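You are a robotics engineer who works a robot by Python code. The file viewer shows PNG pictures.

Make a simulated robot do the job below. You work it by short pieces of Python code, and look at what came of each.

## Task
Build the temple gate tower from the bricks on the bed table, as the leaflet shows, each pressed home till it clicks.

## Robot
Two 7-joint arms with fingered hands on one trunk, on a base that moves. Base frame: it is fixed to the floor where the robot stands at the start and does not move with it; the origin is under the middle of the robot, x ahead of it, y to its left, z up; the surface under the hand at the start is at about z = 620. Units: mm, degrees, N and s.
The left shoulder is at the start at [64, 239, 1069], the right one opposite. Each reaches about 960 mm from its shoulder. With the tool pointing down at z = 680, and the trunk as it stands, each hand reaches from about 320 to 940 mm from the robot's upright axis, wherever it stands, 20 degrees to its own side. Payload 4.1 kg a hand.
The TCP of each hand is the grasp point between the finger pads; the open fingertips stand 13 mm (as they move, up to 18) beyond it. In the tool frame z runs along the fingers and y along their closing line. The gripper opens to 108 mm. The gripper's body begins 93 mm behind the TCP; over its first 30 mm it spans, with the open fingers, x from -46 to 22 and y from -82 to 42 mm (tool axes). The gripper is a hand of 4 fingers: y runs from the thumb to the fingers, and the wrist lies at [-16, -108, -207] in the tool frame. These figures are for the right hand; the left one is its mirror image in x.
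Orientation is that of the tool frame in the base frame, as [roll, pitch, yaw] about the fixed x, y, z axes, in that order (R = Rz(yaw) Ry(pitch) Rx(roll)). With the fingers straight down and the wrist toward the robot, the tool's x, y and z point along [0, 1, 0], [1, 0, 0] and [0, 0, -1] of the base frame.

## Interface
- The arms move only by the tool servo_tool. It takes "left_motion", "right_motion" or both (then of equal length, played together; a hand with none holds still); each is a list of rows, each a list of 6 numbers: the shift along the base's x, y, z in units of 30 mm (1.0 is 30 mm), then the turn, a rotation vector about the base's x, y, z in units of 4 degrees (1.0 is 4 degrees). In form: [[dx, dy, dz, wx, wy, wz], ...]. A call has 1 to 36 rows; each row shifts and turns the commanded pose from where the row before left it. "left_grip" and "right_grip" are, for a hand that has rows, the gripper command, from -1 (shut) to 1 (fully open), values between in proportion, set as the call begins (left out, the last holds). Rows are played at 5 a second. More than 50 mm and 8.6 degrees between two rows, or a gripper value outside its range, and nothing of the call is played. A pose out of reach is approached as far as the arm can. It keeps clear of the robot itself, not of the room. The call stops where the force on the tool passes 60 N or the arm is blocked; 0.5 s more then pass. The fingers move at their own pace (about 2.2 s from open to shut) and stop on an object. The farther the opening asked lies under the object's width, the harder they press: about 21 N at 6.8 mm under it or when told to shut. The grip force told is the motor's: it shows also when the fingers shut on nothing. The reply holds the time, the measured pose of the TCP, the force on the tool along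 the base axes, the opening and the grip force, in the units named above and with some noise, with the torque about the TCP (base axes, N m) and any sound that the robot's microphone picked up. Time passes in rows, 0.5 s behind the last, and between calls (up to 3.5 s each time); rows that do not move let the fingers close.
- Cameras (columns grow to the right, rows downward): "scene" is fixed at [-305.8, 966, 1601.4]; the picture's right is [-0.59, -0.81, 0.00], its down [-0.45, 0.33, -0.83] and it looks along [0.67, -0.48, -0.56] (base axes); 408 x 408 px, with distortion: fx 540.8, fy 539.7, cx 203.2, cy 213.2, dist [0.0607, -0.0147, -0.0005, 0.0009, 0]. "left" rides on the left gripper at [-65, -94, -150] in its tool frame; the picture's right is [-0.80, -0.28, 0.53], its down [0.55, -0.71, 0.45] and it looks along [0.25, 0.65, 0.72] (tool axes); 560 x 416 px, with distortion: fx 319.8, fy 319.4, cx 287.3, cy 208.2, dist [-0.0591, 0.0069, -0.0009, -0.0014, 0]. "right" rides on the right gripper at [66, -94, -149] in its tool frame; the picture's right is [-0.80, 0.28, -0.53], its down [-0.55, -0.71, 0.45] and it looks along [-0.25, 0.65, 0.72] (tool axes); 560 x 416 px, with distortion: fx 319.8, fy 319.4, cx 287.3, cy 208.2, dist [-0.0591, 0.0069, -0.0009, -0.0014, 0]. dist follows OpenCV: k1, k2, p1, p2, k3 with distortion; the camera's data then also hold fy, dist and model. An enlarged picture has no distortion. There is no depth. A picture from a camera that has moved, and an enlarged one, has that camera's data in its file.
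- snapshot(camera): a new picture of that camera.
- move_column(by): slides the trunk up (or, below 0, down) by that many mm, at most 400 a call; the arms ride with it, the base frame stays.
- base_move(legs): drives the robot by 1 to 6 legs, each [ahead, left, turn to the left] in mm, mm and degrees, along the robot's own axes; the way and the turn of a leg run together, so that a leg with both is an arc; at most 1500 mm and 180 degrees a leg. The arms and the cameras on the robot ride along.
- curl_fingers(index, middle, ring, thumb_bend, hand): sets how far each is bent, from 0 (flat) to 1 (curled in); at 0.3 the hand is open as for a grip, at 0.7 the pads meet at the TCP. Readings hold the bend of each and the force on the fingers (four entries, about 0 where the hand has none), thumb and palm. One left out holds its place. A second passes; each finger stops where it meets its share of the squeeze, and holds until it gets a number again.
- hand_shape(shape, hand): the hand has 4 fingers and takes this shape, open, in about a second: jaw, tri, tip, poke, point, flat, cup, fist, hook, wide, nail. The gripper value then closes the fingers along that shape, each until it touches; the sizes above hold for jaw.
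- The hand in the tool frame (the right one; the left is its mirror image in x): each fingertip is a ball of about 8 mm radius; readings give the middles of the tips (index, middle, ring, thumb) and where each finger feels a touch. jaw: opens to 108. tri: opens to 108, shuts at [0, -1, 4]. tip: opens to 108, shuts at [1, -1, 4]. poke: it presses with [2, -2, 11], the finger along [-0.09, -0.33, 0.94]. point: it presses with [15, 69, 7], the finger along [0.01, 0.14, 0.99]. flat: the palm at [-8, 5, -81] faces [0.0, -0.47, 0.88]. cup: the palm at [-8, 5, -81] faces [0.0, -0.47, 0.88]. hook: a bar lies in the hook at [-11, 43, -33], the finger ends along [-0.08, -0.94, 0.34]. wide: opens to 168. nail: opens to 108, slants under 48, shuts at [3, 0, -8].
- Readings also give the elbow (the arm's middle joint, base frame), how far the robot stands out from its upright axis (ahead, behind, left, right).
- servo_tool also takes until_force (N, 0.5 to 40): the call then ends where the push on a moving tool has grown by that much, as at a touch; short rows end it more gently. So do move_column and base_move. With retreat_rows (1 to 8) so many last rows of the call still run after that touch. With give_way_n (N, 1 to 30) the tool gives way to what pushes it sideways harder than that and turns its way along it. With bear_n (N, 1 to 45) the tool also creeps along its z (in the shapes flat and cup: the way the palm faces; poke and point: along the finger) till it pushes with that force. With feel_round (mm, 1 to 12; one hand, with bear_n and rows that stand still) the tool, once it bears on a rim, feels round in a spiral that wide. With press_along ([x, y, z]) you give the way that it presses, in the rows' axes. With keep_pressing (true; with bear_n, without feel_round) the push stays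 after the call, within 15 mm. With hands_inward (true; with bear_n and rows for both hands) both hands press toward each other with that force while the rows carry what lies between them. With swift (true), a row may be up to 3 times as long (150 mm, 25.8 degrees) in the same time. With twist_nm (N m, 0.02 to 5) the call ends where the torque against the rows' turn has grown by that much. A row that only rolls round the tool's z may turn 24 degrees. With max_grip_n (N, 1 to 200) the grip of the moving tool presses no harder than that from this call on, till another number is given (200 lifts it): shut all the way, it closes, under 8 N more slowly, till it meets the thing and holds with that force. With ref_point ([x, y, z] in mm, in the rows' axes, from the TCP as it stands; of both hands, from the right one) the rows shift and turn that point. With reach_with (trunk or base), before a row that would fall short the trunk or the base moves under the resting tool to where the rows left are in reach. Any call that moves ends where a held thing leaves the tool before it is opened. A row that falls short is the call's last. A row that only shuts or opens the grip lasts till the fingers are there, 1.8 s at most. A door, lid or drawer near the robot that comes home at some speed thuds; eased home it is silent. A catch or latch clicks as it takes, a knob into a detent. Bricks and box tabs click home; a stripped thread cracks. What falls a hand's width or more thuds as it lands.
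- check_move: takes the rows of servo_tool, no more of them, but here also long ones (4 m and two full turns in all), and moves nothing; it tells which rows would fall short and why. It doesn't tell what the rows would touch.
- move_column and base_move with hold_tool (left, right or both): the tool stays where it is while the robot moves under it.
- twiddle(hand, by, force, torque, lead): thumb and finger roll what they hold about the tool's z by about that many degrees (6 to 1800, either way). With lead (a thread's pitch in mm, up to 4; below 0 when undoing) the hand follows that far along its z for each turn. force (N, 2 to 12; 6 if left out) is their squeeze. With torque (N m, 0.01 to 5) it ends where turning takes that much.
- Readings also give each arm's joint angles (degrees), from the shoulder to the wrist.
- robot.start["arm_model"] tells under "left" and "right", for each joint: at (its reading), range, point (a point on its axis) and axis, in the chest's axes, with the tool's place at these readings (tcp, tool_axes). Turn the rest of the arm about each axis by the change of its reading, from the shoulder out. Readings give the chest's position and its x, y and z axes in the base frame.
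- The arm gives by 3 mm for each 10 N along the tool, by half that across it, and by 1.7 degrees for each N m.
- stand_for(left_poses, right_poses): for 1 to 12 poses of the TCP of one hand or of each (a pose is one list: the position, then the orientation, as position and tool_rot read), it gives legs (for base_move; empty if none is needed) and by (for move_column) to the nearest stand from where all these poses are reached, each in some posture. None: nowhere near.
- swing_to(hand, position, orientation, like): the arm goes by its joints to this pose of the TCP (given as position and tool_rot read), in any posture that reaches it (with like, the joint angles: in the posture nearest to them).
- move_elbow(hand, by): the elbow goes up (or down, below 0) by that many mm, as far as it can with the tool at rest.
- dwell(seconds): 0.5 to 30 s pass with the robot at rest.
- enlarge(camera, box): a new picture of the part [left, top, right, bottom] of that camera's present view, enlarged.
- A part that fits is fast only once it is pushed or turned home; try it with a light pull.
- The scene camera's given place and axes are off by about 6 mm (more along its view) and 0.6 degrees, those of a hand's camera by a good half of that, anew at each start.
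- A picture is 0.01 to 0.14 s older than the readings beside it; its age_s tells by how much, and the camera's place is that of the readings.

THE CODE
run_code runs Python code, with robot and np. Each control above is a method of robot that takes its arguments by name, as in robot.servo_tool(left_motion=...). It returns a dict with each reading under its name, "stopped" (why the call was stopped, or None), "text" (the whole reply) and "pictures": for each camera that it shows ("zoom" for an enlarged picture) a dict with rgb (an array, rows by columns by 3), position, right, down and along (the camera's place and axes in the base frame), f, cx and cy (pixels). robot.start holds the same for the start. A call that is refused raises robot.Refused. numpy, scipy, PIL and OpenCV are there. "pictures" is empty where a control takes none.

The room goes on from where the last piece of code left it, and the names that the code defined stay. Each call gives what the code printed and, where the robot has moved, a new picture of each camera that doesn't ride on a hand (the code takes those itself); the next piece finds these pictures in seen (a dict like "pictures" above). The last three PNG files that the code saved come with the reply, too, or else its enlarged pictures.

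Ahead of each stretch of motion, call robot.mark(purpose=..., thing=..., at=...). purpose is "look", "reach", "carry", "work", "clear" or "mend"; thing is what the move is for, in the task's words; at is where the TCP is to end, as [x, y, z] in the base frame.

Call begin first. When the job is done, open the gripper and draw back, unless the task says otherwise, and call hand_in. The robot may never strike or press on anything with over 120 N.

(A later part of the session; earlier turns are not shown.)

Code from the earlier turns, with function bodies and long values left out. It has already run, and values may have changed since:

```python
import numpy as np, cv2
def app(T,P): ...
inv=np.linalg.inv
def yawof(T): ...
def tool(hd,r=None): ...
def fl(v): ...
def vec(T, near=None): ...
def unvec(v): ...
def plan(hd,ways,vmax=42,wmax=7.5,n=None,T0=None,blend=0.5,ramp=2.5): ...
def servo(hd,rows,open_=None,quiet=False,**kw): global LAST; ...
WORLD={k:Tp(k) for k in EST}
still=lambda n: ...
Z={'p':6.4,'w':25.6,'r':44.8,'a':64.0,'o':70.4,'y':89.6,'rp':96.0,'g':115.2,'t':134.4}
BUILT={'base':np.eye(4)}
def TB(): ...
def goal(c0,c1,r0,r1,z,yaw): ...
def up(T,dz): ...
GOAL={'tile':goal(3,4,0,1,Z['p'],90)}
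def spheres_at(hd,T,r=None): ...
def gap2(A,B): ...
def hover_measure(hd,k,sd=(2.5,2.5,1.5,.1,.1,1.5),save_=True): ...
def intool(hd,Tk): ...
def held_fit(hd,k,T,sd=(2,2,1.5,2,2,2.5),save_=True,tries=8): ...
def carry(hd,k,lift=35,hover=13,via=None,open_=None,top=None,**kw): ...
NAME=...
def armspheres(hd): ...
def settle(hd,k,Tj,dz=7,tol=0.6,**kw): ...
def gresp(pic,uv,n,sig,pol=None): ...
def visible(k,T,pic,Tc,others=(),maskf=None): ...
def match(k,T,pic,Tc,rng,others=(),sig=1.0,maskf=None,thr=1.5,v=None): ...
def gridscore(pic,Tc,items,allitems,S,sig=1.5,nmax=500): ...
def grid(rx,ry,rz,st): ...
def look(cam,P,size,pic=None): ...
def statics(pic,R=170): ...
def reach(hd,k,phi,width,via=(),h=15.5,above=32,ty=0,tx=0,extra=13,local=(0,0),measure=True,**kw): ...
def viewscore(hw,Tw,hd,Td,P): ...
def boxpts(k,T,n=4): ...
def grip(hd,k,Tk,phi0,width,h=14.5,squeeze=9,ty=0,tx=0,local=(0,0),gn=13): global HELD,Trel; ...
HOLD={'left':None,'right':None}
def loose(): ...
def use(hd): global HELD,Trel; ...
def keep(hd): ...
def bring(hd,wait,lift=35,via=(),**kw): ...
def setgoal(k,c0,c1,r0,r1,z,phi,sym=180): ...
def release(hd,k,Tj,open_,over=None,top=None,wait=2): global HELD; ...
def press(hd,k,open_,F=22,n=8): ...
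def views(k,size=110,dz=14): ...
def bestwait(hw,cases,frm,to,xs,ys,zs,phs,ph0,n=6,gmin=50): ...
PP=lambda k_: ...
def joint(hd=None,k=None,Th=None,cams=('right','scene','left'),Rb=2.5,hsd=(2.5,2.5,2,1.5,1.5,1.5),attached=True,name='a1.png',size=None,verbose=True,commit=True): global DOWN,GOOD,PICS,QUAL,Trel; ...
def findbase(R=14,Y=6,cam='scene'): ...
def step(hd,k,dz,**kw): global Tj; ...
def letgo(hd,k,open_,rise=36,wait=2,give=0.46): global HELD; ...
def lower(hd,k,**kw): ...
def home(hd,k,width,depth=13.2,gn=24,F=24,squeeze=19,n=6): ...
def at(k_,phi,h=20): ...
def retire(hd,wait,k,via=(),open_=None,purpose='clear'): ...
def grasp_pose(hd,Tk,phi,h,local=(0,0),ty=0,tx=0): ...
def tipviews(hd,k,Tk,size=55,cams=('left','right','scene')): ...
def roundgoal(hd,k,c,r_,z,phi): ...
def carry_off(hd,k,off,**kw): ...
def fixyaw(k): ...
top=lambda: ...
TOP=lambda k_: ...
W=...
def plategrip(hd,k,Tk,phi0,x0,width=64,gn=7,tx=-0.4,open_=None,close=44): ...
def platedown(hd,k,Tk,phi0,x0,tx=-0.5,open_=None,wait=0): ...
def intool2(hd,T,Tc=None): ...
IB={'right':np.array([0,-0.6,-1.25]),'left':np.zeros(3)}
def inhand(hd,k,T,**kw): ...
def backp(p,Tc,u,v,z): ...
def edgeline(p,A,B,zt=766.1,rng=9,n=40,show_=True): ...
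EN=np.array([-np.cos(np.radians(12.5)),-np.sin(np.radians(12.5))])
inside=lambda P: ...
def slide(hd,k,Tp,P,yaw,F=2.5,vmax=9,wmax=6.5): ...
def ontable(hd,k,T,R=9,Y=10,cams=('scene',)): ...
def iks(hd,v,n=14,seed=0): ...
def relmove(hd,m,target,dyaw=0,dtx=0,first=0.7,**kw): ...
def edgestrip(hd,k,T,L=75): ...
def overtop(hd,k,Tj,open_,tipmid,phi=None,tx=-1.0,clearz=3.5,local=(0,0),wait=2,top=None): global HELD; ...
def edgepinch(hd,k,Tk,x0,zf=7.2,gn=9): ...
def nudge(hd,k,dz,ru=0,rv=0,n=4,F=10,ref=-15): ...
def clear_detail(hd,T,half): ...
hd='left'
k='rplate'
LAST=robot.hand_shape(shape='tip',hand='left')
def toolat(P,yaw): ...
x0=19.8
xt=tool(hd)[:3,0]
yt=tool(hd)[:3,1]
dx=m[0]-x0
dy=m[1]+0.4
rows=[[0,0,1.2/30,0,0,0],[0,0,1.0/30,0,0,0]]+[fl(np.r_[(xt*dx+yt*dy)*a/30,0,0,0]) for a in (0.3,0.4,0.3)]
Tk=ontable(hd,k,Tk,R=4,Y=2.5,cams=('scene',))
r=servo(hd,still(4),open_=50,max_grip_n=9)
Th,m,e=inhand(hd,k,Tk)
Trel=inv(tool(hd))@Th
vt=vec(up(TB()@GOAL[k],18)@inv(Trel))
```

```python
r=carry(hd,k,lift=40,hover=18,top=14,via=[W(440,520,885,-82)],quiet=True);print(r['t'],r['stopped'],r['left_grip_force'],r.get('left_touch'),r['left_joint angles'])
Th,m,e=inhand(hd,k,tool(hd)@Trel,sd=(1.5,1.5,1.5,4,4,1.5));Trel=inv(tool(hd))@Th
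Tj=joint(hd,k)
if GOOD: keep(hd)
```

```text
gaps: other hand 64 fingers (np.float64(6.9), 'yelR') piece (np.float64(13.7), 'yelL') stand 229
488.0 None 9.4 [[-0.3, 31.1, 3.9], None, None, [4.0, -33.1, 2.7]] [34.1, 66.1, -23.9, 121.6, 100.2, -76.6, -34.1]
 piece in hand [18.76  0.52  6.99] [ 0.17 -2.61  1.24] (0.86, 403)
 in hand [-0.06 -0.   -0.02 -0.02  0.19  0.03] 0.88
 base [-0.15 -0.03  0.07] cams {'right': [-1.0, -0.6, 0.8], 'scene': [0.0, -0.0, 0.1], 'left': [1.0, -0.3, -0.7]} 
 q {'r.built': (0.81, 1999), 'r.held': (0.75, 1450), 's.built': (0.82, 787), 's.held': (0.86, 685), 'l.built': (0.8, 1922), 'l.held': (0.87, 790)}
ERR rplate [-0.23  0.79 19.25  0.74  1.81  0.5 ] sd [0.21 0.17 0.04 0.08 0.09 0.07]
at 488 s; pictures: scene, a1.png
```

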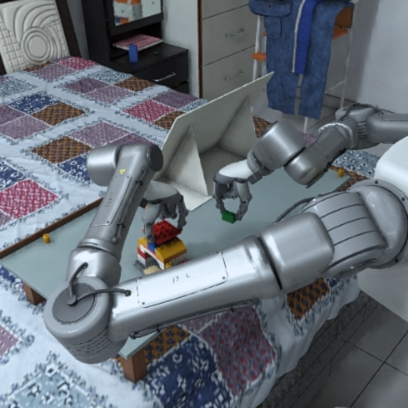

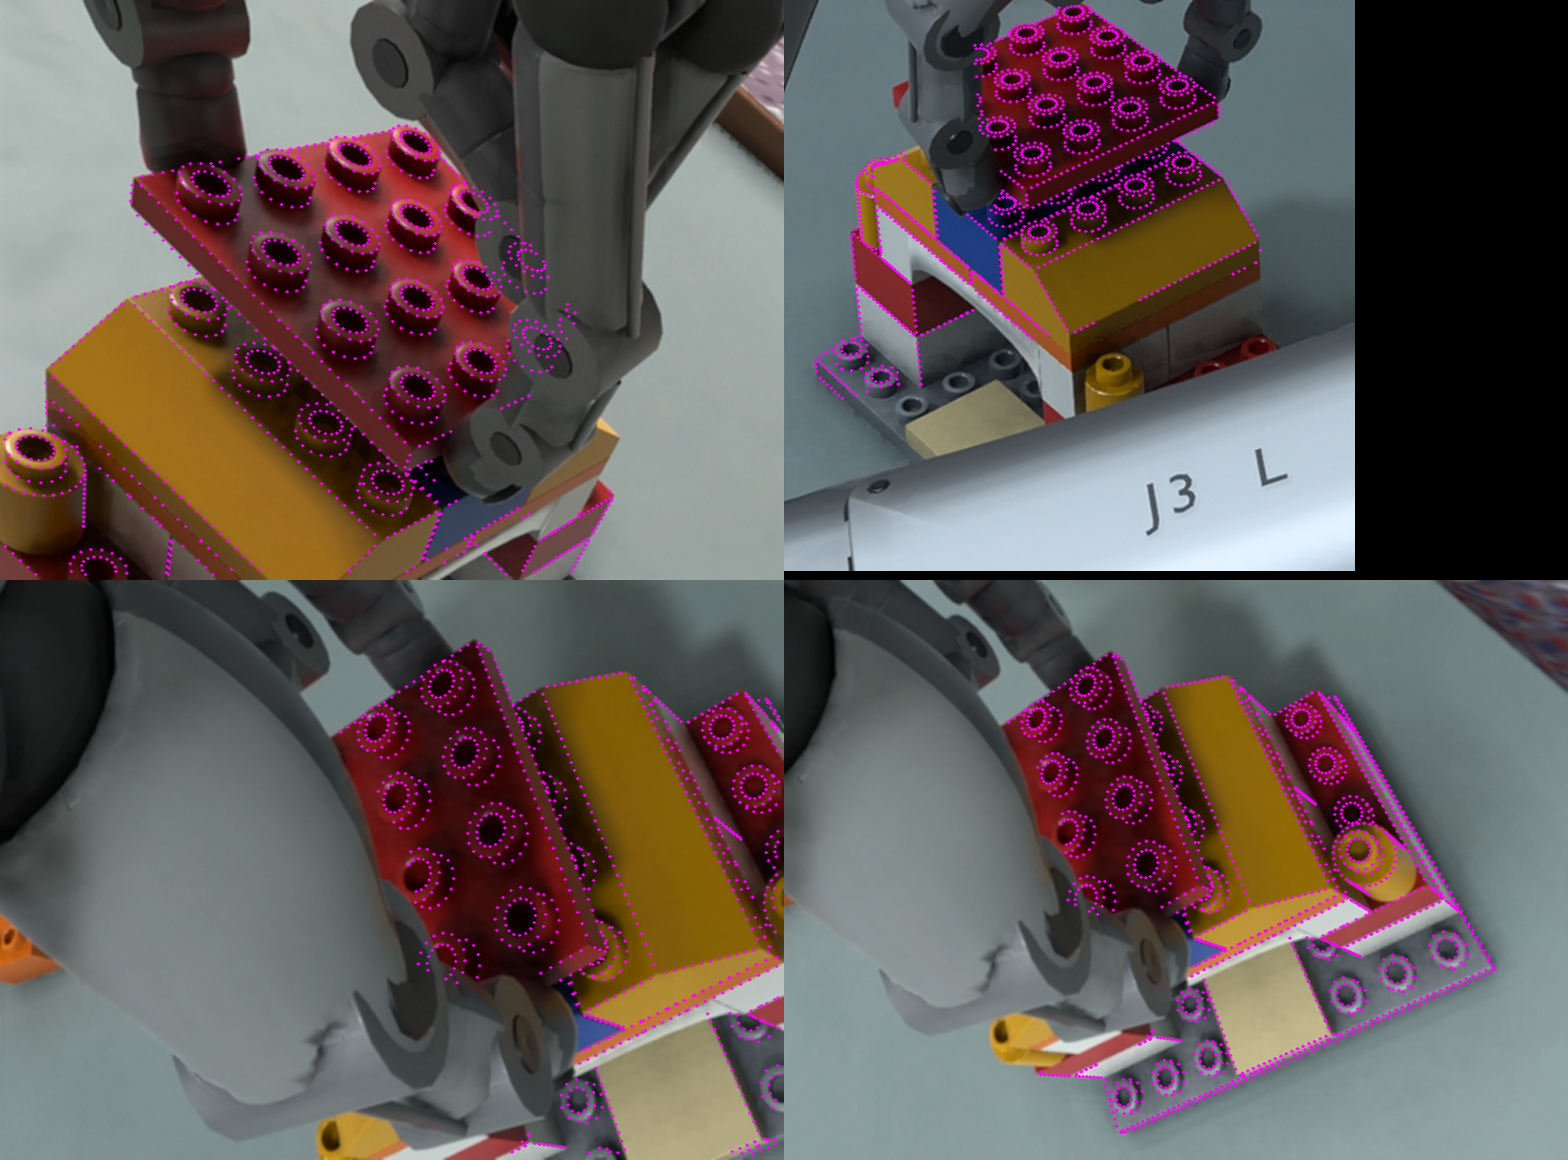

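```python
e=step(hd,k,8.0,vmax=4,name=None)
ok=lower(hd,k);print(LAST['left_touch'],LAST['left_finger forces'])
```

```text
pos [533.8, 471.3, 867.9] F [0.4, -0.5, 0.6] grip 8.4 None 
 in hand [ 0.94  0.06  2.3  -0.37  0.7  -0.14] 0.89
 base [ 0.1   0.02 -0.01] cams {'right': [-0.8, -0.6, 0.4], 'scene': [-0.0, 0.0, 0.1], 'left': [-0.7, 0.6, -2.1]} 
 q {'r.built': (0.81, 1560), 'r.held': (0.74, 1368), 's.built': (0.84, 807), 's.held': (0.86, 688), 'l.built': (0.77, 1792), 'l.held': (0.86, 794)}
ERR rplate [ 0.06  0.27  7.41  0.04  0.07 -0.02] sd [0.21 0.17 0.04 0.08 0.1  0.06]
pos [533.9, 471.6, 863.0] F [0.3, 0.1, 2.5] grip 9.0 None 
 in hand [-1.19 -0.78 -1.48 -0.41 -0.21  0.09] 0.86
 base [-0.08 -0.58 -0.07] cams {'right': [-0.9, -0.6, 0.7], 'scene': [0.0, -0.0, 0.1], 'left': [0.0, 0.6, 0.4]} 
 q {'r.built': (0.84, 1544), 'r.held': (0.74, 1336), 's.built': (0.85, 773), 's.held': (0.86, 702), 'l.built': (0.81, 1760), 'l.held': (0.86, 796)}
ERR rplate [ 0.05  0.3   3.54  0.06 -0.33  0.12] sd [0.21 0.17 0.05 0.08 0.11 0.07]
in the lead-in: True
[[-0.1, 31.7, 4.0], None, None, [3.3, -33.2, 3.6]] [8.2, 0.1, 0.1, 0.0, 7.7, 0.1]
at 491 s; pictures: scene, a1.png
```

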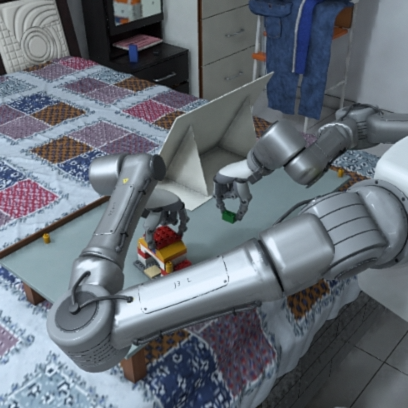

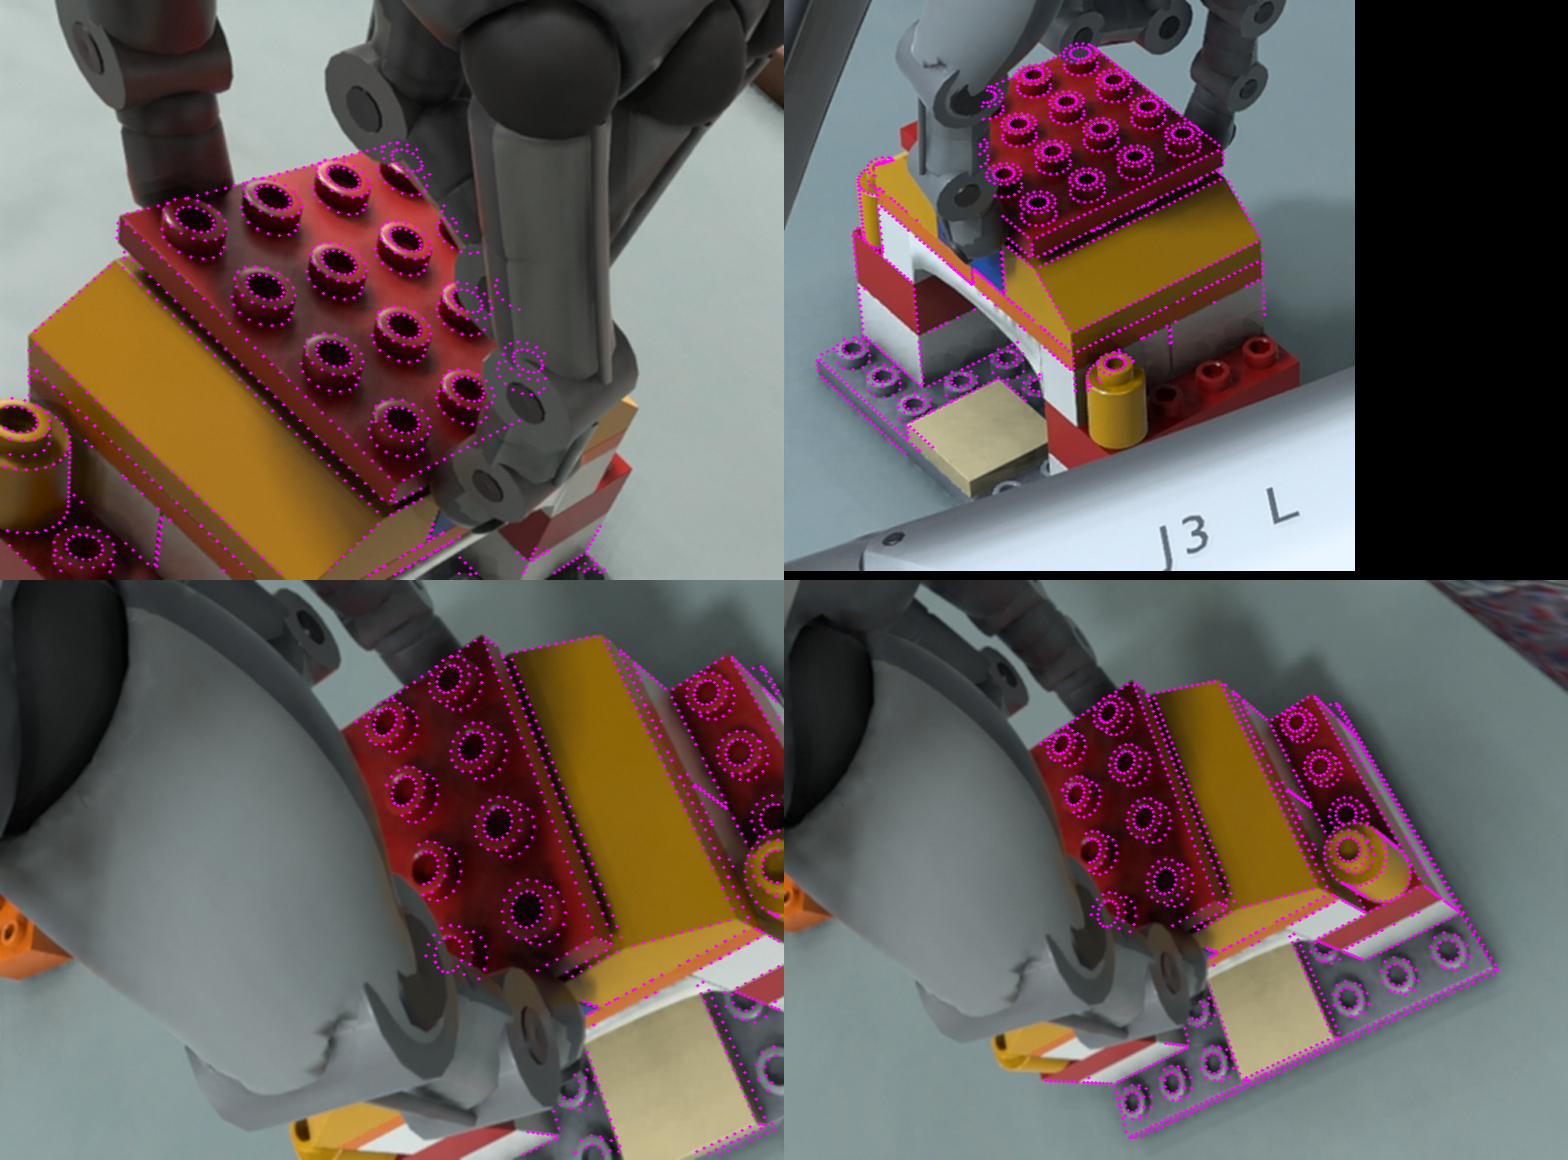

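```python
Tp=tool(hd)@Trel;m=intool2(hd,inhand(hd,k,Tp)[0])[:3,3]+IB[hd];print(m)
v=vec(tool(hd));print(v.round(1))
ph=yawof(TB())-90
g=v.copy();d=tool(hd)[:3,:3]@(m-np.array([0.2,-0.2,m[2]]));g[:2]+=d[:2];g[2]+=21;g[3]=ph;g[4]=0;g[5]=-1.3
robot.mark(purpose='work',thing=NAME[k],at=fl(g[:3]-[0,0,12]))
r=servo(hd,still(2)+[[0,0,f/30,0,0,0] for f in (4,7,6.5,4.5)],open_=74,quiet=True);print(r['left_position'],r['left_ft_force'],r['stopped'])
HOLD[hd]=None;HELD=None;WORLD[k]=Tj;BUILT[k]=GOAL[k]
assert r['stopped'] is None
rows,_=plan(hd,[g],vmax=6,wmax=2,n=6)
r=servo(hd,rows,open_=17,max_grip_n=20,quiet=True);print(r['left_position'],r['left_ft_force'],r['stopped'],r['left_fingertips'],r['left_finger_gap'])
Tk=joint(hd,k,Th=Tj,attached=False,Rb=1.5)
Tn,m,e=inhand(hd,k,Tk)
tipviews(hd,k,Tk,size=90)
```

```text
piece in hand [18.79  0.31  6.22] [ 0.21 -2.41  1.13] (0.87, 404)
[18.79  0.31  6.22]
[533.9 471.6 863.  -86.4   2.2  -0.6]
[531.7, 471.5, 886.1] [0.9, 0.4, 1.1] None
[553.9, 472.7, 882.9] [0.5, -0.3, -0.1] None [[-0.6, 10.1, 2.7], [9.0, -4.0, -50.9], [27.2, -7.0, -60.1], [-0.6, -13.7, 2.2]] 19.7
 base [ 0.08 -0.04  0.09] cams {'right': [-0.8, -0.8, 0.6], 'scene': [-0.0, 0.0, 0.1], 'left': [-0.4, -0.2, -0.3]} 
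 q {'r.built': (0.83, 2117), 'r.held': (0.87, 1290), 's.built': (0.85, 388), 's.held': (0.88, 674), 'l.built': (0.75, 2220), 'l.held': (0.79, 1228)}
ERR rplate [ 0.07  0.16  3.44  0.05 -0.65 -0.06] sd [0.22 0.17 0.04 0.08 0.08 0.07]
 piece in hand [-2.54 -0.52 24.46] [1.08 0.32 0.11] (0.9, 611)
at 496 s; pictures: scene, a1.png
```

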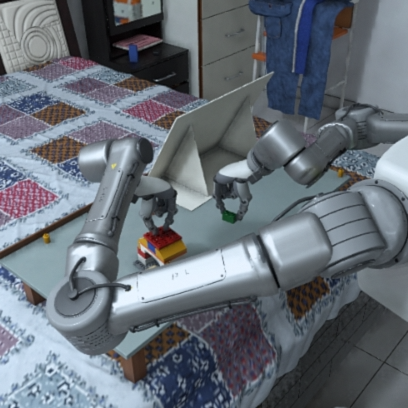

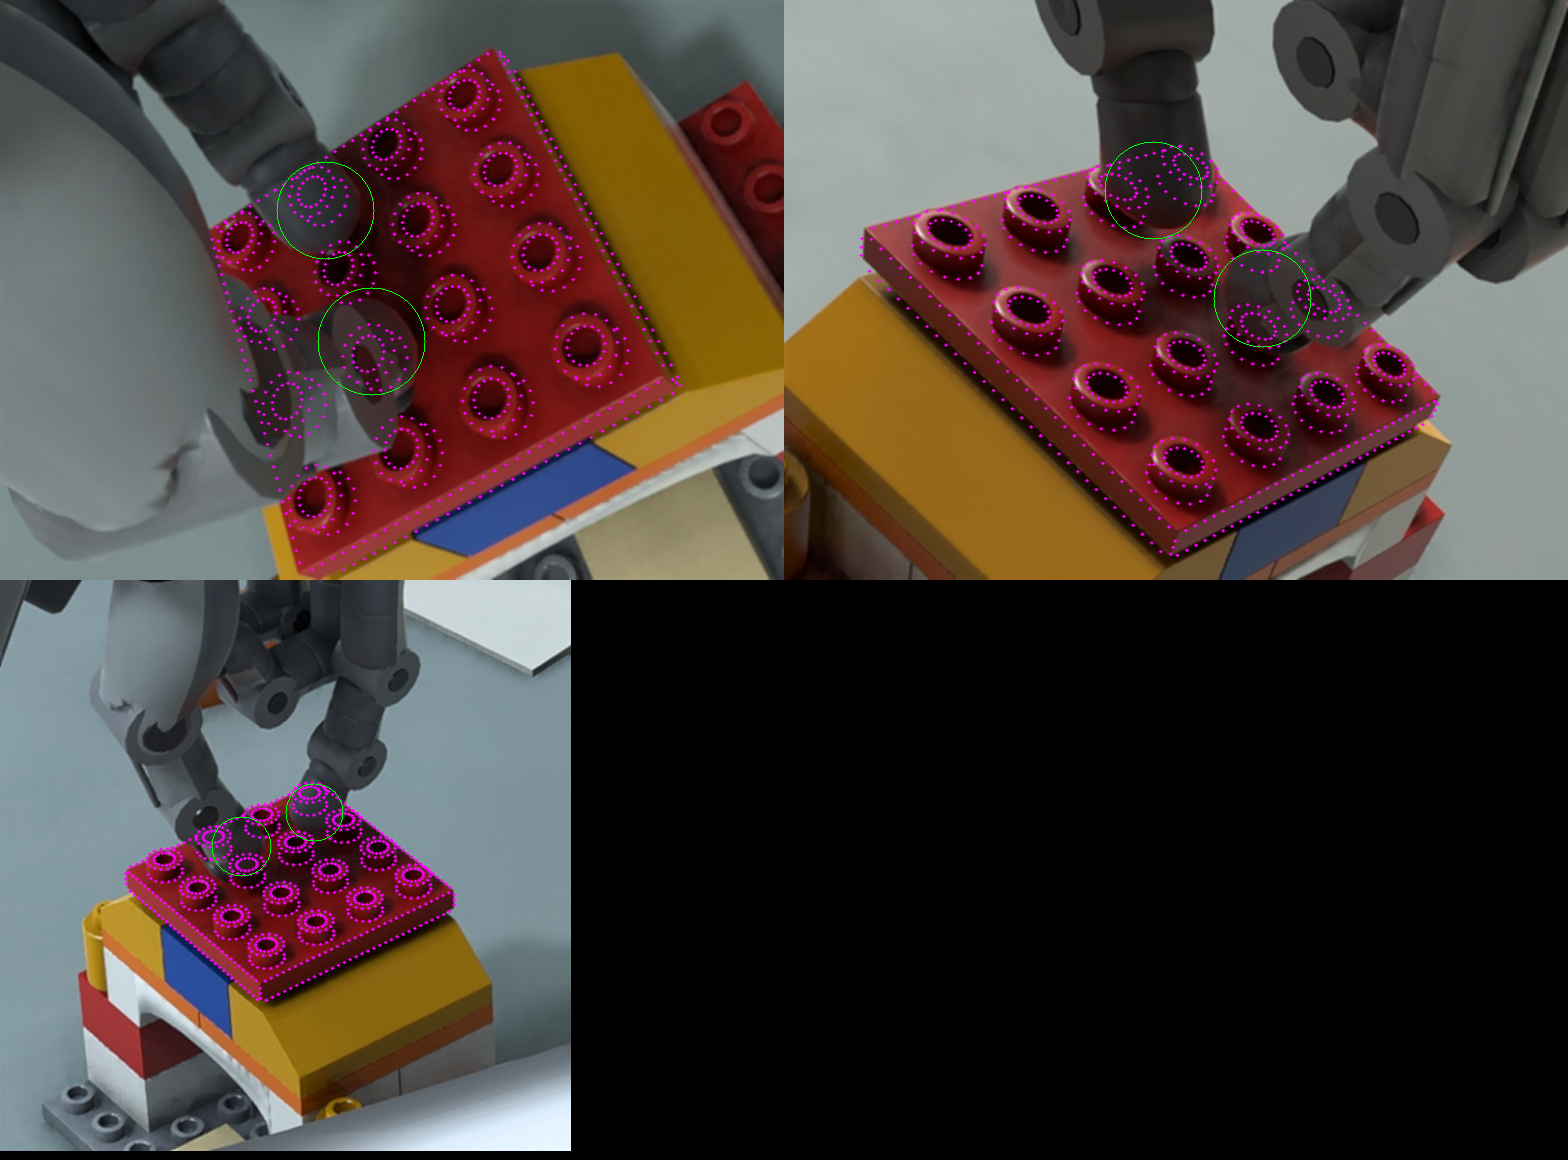

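```python
r=relmove(hd,m,[-0.4,-1.0,m[2]-7],first=0.7,vmax=2,until_force=4,open_=24,quiet=True,wait=1);print(r['left_position'],r['left_ft_force'],r['stopped'],r['left_fingertips'],r['left_finger_gap'],r.get('left_touch'),r['left_finger forces'])
Tk=joint(hd,k,Th=Tk,attached=False,Rb=1.5)
Tn,m,e=inhand(hd,k,Tk)
tipviews(hd,k,Tk,size=90)
```

```text
[553.9, 471.2, 880.8] [0.5, -0.2, 0.3] stopped in row 6 (left hand): the force on the tool changed by as much as was asked; the commanded pose now lies on the row's line, as far along as the tool got [[0.2, 18.8, 4.2], [9.0, -4.0, -50.9], [27.2, -8.0, -60.3], [1.1, -19.9, 3.2]] 22.8 [None, None, None, [3.2, -22.8, 13.1]] [0.0, 0.1, 0.0, 0.0, 0.4, 0.1]
 base [ 0.09 -0.04 -0.05] cams {'right': [-0.7, -0.8, 0.7], 'scene': [-0.0, -0.0, 0.1], 'left': [1.1, 0.5, 0.3]} 
 q {'r.built': (0.84, 2189), 'r.held': (0.91, 1280), 's.built': (0.86, 437), 's.held': (0.84, 705), 'l.built': (0.75, 2537), 'l.held': (0.82, 1224)}
ERR rplate [ 0.12  0.17  3.33 -0.43 -0.32 -0.05] sd [0.22 0.17 0.04 0.09 0.08 0.07]
 piece in hand [-1.44 -0.84 22.82] [ 0.31 -0.12  0.13] (0.89, 609)
at 498 s; pictures: scene, a1.png
```

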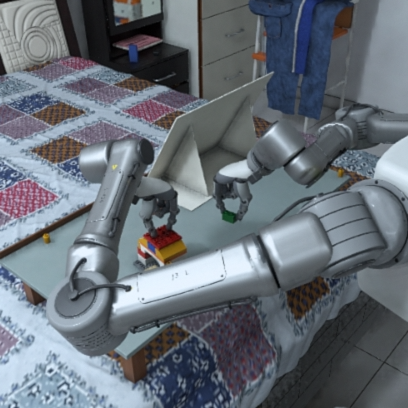

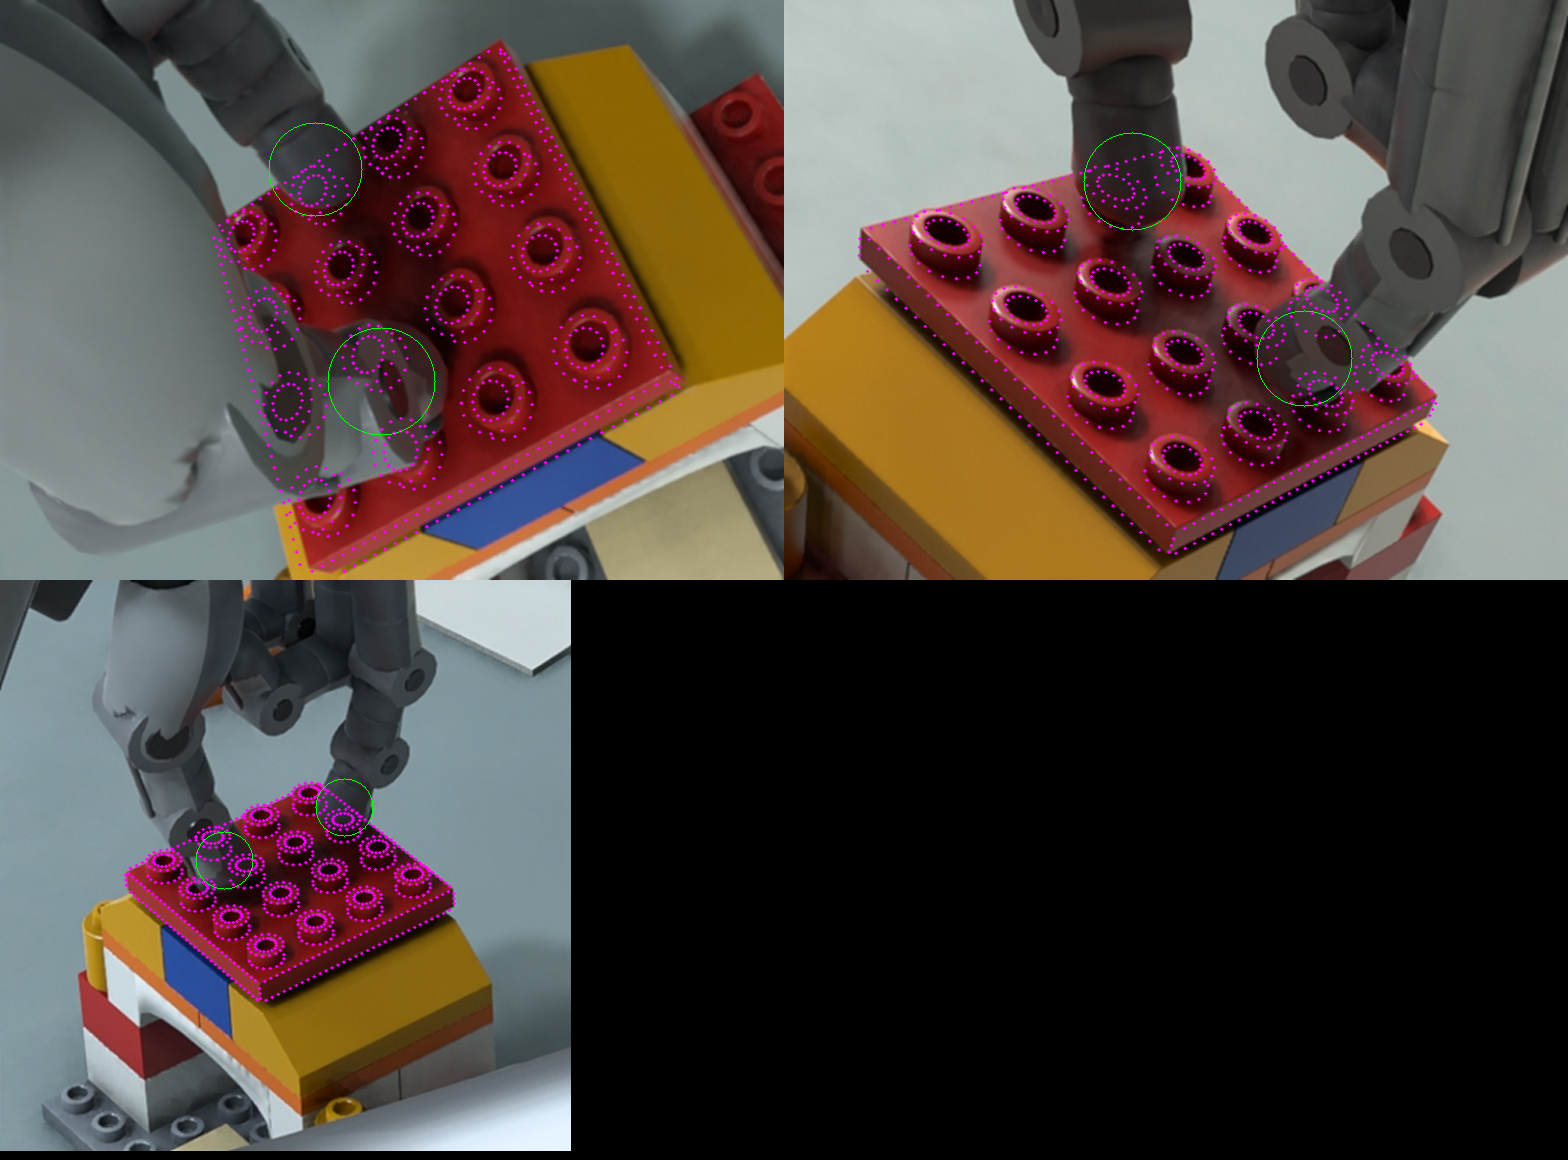

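```python
ax=TB()[:3,0]
robot.mark(purpose='work',thing=NAME[k],at=fl(tool(hd)[:3,3]-[0,0,5]))
r=servo(hd,[fl(np.r_[(-ax*0.6+[0,0,0.15])/30,ax*1.1/4])]*2,ref_point=[0,0,-13],quiet=True);print(r['left_ft_force'],r.get('left_touch'))
r=servo(hd,still(12),bear_n=45,press_along=[0,0,-1])
Tk=joint(hd,k,Th=up(TB()@GOAL[k],0.5),attached=False)
```

```text
[0.9, 0.3, 0.2] [[4.0, 20.2, 13.7], None, None, None]
t 501.7 stopped: None | pos [552.2, 470.8, 870.4] rot [-178.9, -0.2, 2.9] F [-2.7, 3.8, 43.1] M [0.38, 0.19, 0.07] gap 23.9 grip 3.7
   tips [[-0.8, 11.4, 1.9], [9.3, -2.5, -62.0], [27.0, -6.0, -69.7], [-0.3, -17.2, 2.3]] ff [17.1, 0.1, 0.0, 0.0, 27.5, 0.0] q [36.8, 63.2, -26.5, 116.5, 99.1, -78.5, -37.1] elbow [280.6, 757.8, 1011.2]
   >> left_mean force: [-1.87, 1.78, 34.3]
   >> left_touch: [[-3.3, 12.0, 10.4], -, -, [-3.9, -19.6, 10.9]]
   >> right_mean force: [0.19, 0.09, -0.04]
   >> right_touch: [[1.6, 15.1, 4.0], -, -, [-1.7, -16.0, 2.8]]
   >> left joints allow a turn about the tool's z of: [160.0, -170.0]
   >> heard: click
 base [ 0.16 -0.09 -0.08] cams {'right': [-1.1, -2.2, 0.8], 'scene': [-0.0, -0.0, 0.1], 'left': [-0.1, 0.3, 0.7]} 
 q {'r.built': (0.87, 2153), 'r.held': (0.89, 1076), 's.built': (0.83, 368), 's.held': (0.78, 627), 'l.built': (0.71, 2444), 'l.held': (0.84, 992)}
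ERR rplate [ 0.02  0.11 -0.03  0.04 -0.14 -0.06] sd [0.22 0.17 0.04 0.08 0.09 0.07]
at 502 s; pictures: scene, a1.png
```

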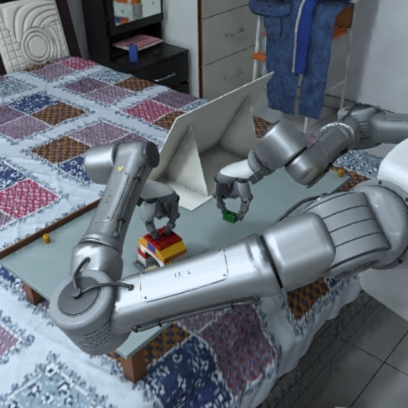

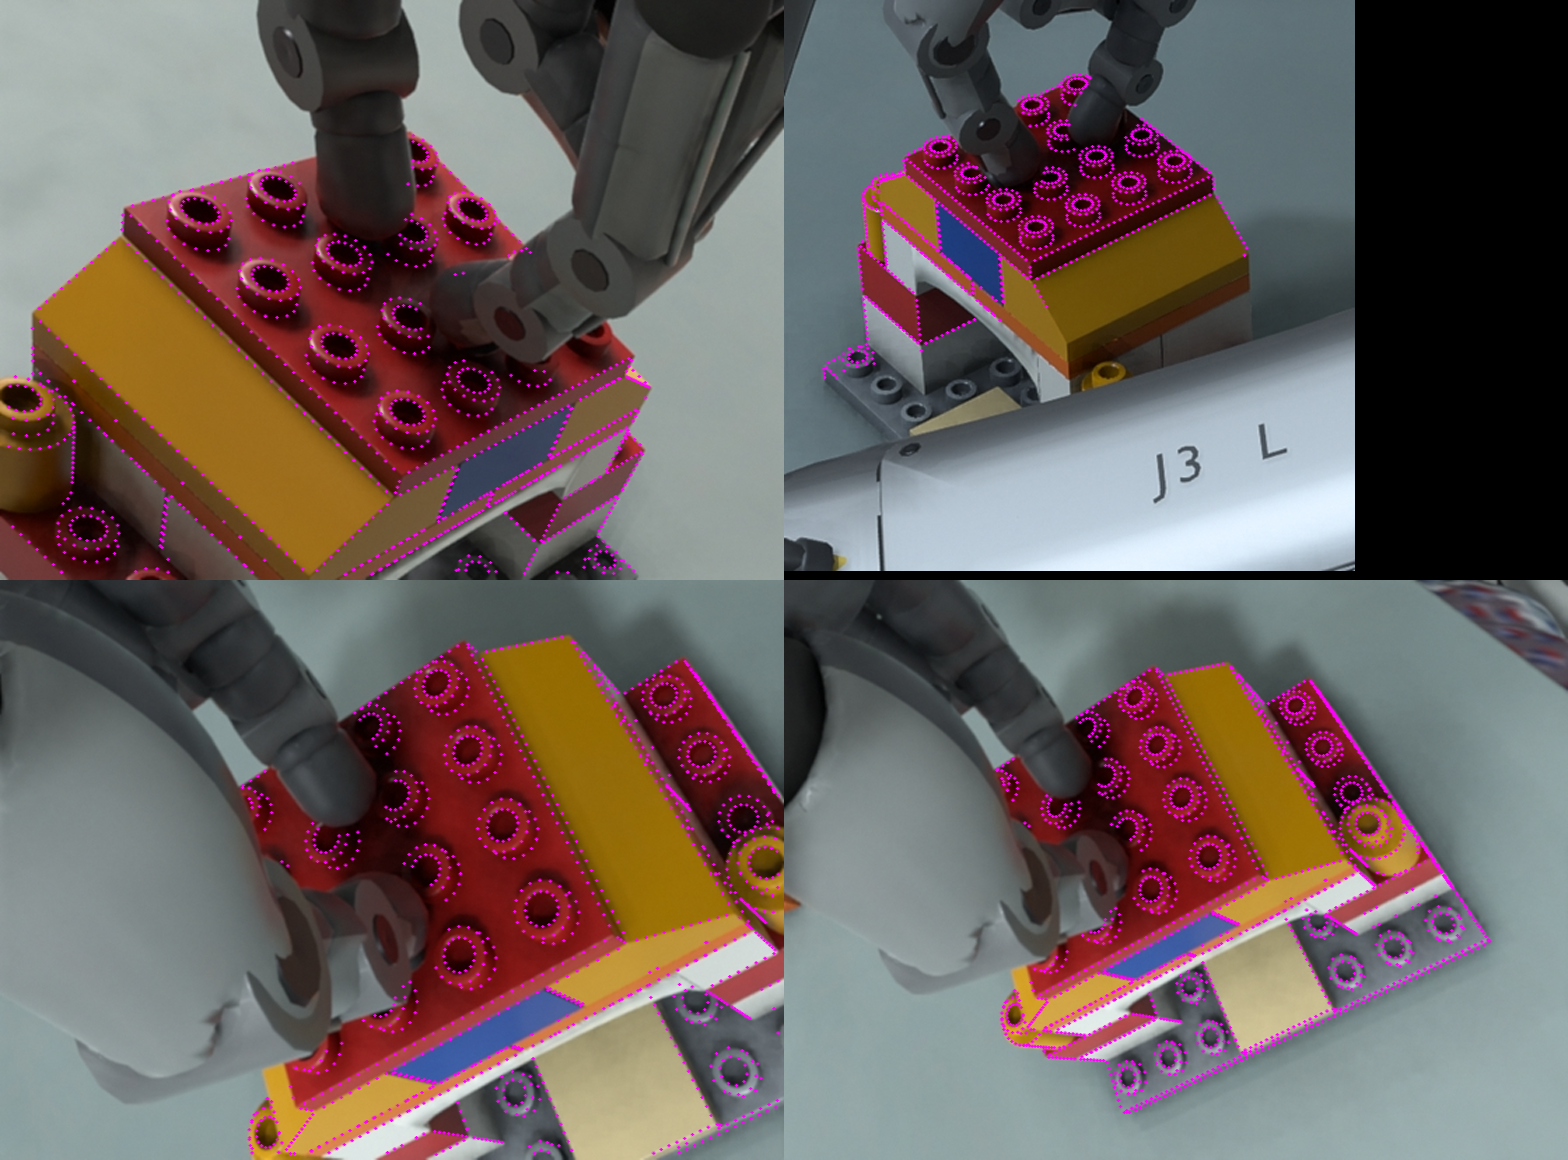

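```python
letgo(hd,k,None,rise=30,wait=1)
joint(name='a2.png')
k='greenL'
a=vec(tool(hd));a[1]+=45;a[0]-=12;a[2]+=2
Tk=reach(hd,k,-94.1,32,via=[a,W(465,635,860,-92)],h=15.6,local=(-2.5,0),above=32,extra=15,quiet=True,max_grip_n=10)
print(LAST['left_position'],LAST['left_tool_rot'],LAST['left_fingertips'],LAST['left_elbow'])
```

```text
off [552.7, 474.4, 884.5] rose 14.1 [0.2, 0.5, 0.7] stopped in row 6 (left hand): the held thing left the tool; the commanded pose is now the measured one []
 base [ 0.15 -0.04 -0.03] cams {'right': [-0.3, -1.5, 0.9], 'scene': [-0.0, 0.0, 0.1], 'left': [1.0, 0.2, -1.5]} 
 q {'r.built': (0.84, 2052), 's.built': (0.76, 1084), 'l.built': (0.74, 2188)}
gaps: other hand 67 fingers (np.float64(6.2), 'rplate') rows 9
  greenL seen [ 0.19 -0.1   0.06 -0.04  0.03  0.11] (np.float64(3.6), 0.88, 196)
 in tool [-2.17 -1.63 52.08]
[451.3, 659.6, 817.3] [180.0, -0.2, -3.8] [[1.1, 31.4, 4.2], [8.8, -4.1, -51.1], [27.7, -6.9, -59.4], [3.9, -32.4, 3.1]] [132.2, 822.0, 1056.8]
at 506 s; pictures: scene, a2.png, a1.png
```

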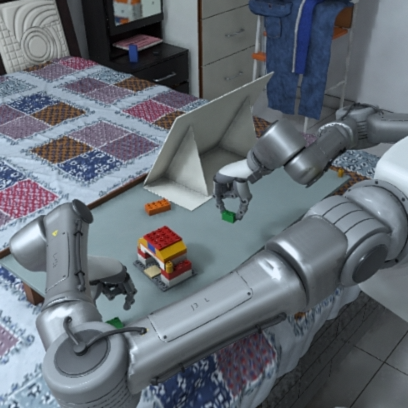

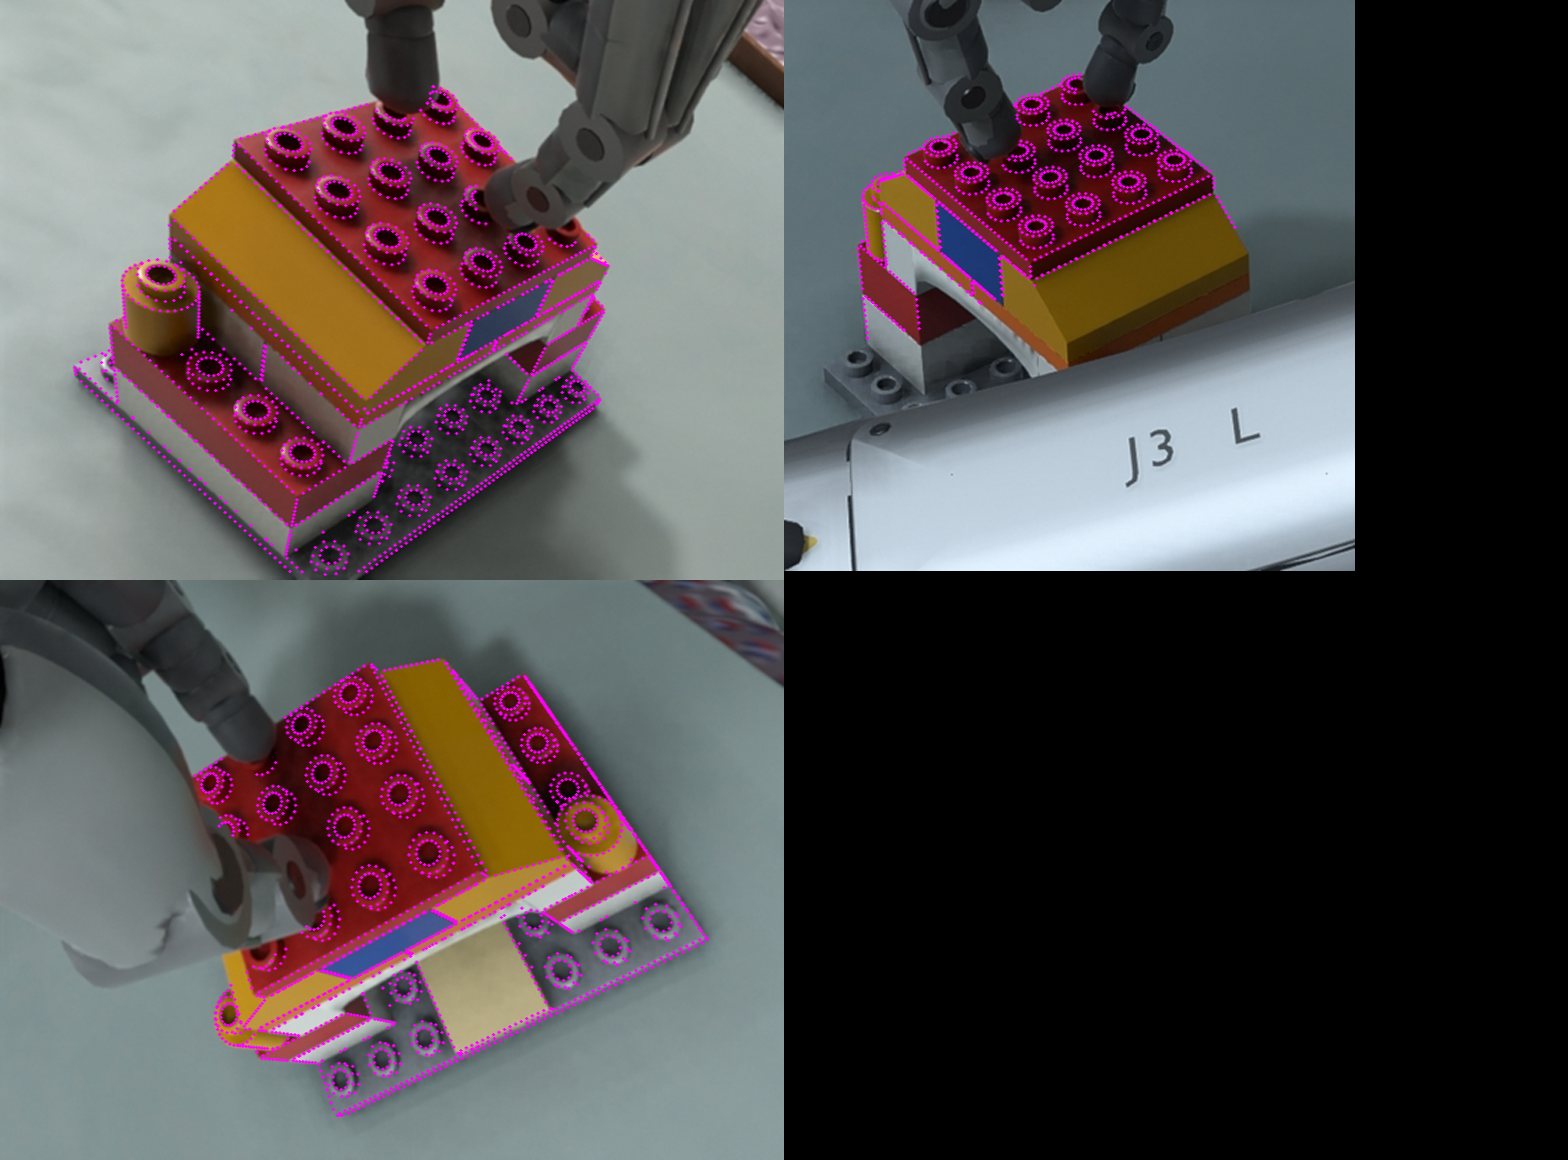

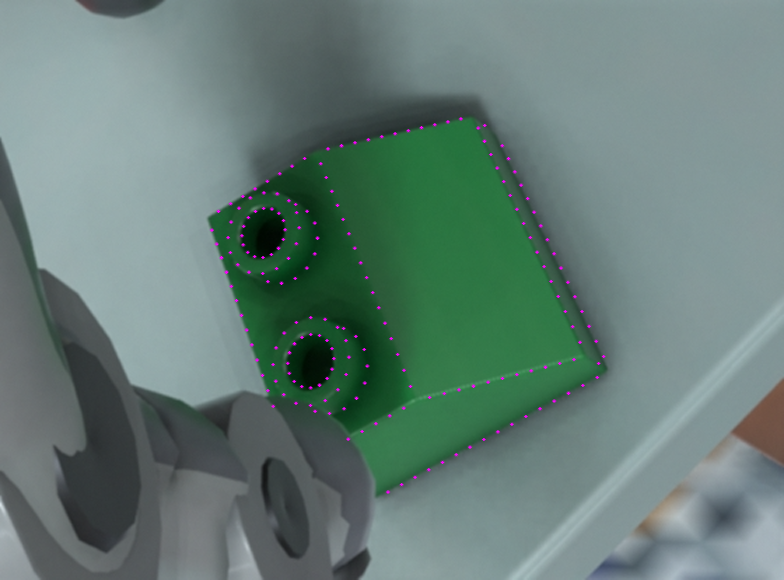

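```python
Th=grip(hd,k,Tk,-94.1,32,h=15.0,local=(-1.3,0),gn=10)
Th,m,e=inhand(hd,k,Th)
M=intool2(hd,Th);M[:3,3]+=IB[hd];print(app(inv(M),np.array([t for t in LAST['left_touch'] if t is not None])).round(1))
Trel=inv(tool(hd))@Th;keep(hd)
GOAL['greenR']=goal(2,3,2,3,Z['rp'],0);GOAL['greenL']=goal(4,5,2,3,Z['rp'],180)
TdR=up(TB()@GOAL['greenR']@inv(HOLD['right'][1]),4);print(vec(TdR).round(1),vec(TB()@GOAL['greenL']@inv(Trel)).round(1))
cases=[('right',TdR,boxpts('greenR',up(TB()@GOAL['greenR'],4)))]
bestwait('left',cases,tool('left')[:3,3],np.array([535,475,890.]),range(480,620,20),range(590,700,20),(905,925),(-85,-70,-55,-40,-25),-80,n=8)
```

```text
down [451.7, 660.4, 784.3] want [451.1 660.9 784.2]
t 509.6 stopped: None | pos [451.8, 658.9, 782.6] rot [179.9, -0.1, -4.3] F [0.2, -0.6, 0.2] M [0.01, 0.0, 0.02] gap 28.5 grip 10.3
   tips [[-0.6, 21.7, 4.8], [9.2, -3.9, -62.1], [27.4, -5.6, -70.1], [1.0, -22.1, 2.4]] ff [8.7, 0.0, 0.0, 0.1, 8.6, 0.0] q [6.5, 77.0, -10.6, 109.4, 111.9, -78.8, -74.7] elbow [137.3, 817.8, 1035.5]
   >> left_mean force: [-0.15, 0.2, 0.05]
   >> left_touch: [[-1.5, 16.6, 4.3], -, -, [0.3, -16.0, 2.5]]
   >> right_mean force: [0.08, -0.25, 0.11]
   >> right_touch: [[-0.4, 16.6, 3.9], -, -, [-1.1, -16.3, 3.3]]
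   >> left joints allow a turn about the tool's z of: [140.0, -160.0]
 held greenL [-1.42 -0.41 -0.08  2.03  0.63 -0.37] (np.float64(3.48), 0.82, 171) in tool [-3.98 -1.78 17.46]
 piece in hand [-1.57  1.27 18.45] [-1.71  1.    0.08] (0.82, 170)
[[  0.2  14.9  14.6]
 [ -1.6 -17.7  15.5]]
[564.8 474.1 880.1  92.   -0.2  -0.5] [539.5 471.4 878.7 -87.5   0.9  -1.9]
   (0.4, [0.94], 306, 58, 303, 480, 610, 925, -25)
   (0.39, [0.91], 293, 58, 281, 480, 610, 905, -25)
   (0.35, [0.88], 301, 76, 294, 480, 630, 905, -25)
   (0.35, [0.84], 307, 53, 281, 480, 610, 905, -40)
   (0.35, [0.81], 317, 51, 281, 480, 610, 905, -55)
   (0.34, [0.88], 252, 51, 344, 580, 610, 925, -25)
   (0.33, [0.88], 302, 69, 316, 500, 630, 925, -25)
   (0.33, [0.84], 319, 53, 303, 480, 610, 925, -40)
at 510 s; pictures: scene, a1.png
```

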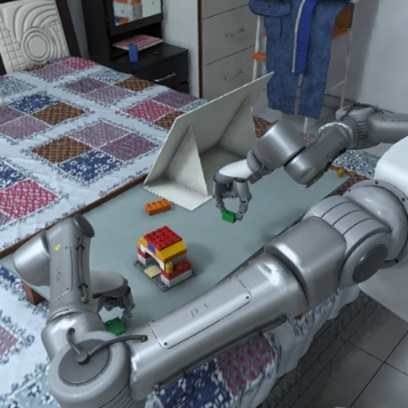

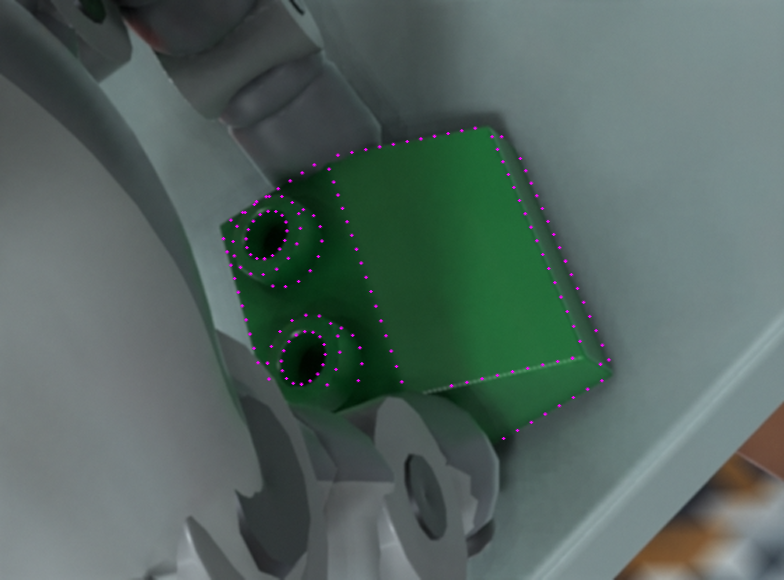

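```python
LWAIT=W(490,630,908,-48);print(viewscore('left',unvec(LWAIT),*cases[0]),gap2(spheres_at('left',unvec(LWAIT)),spheres_at('right',TdR)))
bring('left',LWAIT,lift=40,quiet=True);print(LAST['left_position'],LAST['stopped'],LAST['left_grip_force'],LAST['left_elbow'])
hd='right';k='greenR';use(hd)
Th,m,e=inhand(hd,k,tool(hd)@Trel);Trel=inv(tool(hd))@Th;keep(hd)
carry(hd,k,lift=8,hover=13,top=14,via=[W(535,410,908,65)],quiet=True);print(LAST['right_position'],LAST['stopped'],LAST['right_elbow'])
Tj=joint(hd,k,size=70)
if GOOD: keep(hd)
```

```text
(np.float64(0.81), 319) 63.6982451187604
gaps: other hand 228 fingers (np.float64(96.8), 'yelR') piece (np.float64(109.1), 'yelR')
[490.2, 631.7, 908.0] None 10.1 [104.4, 830.6, 1163.8]
 piece in hand [-1.23 -1.55 16.42] [-0.38  0.12 -0.09] (0.83, 172)
gaps: other hand 63 fingers (np.float64(11.8), 'rplate') piece (np.float64(8.7), 'rplate') stand 125
[565.3, 475.6, 890.7] None [475.2, 37.5, 1088.1]
 in hand [ 0.37 -0.04 -2.55 -0.13  0.6   1.18] 0.86
 base [-0.53  0.26  0.02] cams {'right': [0.3, 1.0, 1.1], 'scene': [-0.0, 0.0, 0.1], 'left': [-0.3, -0.0, 1.2]} 
 q {'r.built': (0.85, 2379), 'r.held': (0.82, 346), 's.built': (0.84, 1220), 's.held': (0.78, 174), 'l.built': (0.76, 2437), 'l.held': (0.81, 348)}
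ERR greenR [ 0.05  1.65 11.99  0.19  0.7   1.76] sd [0.21 0.17 0.03 0.1  0.08 0.1 ]
at 515 s; pictures: scene, a1.png
```

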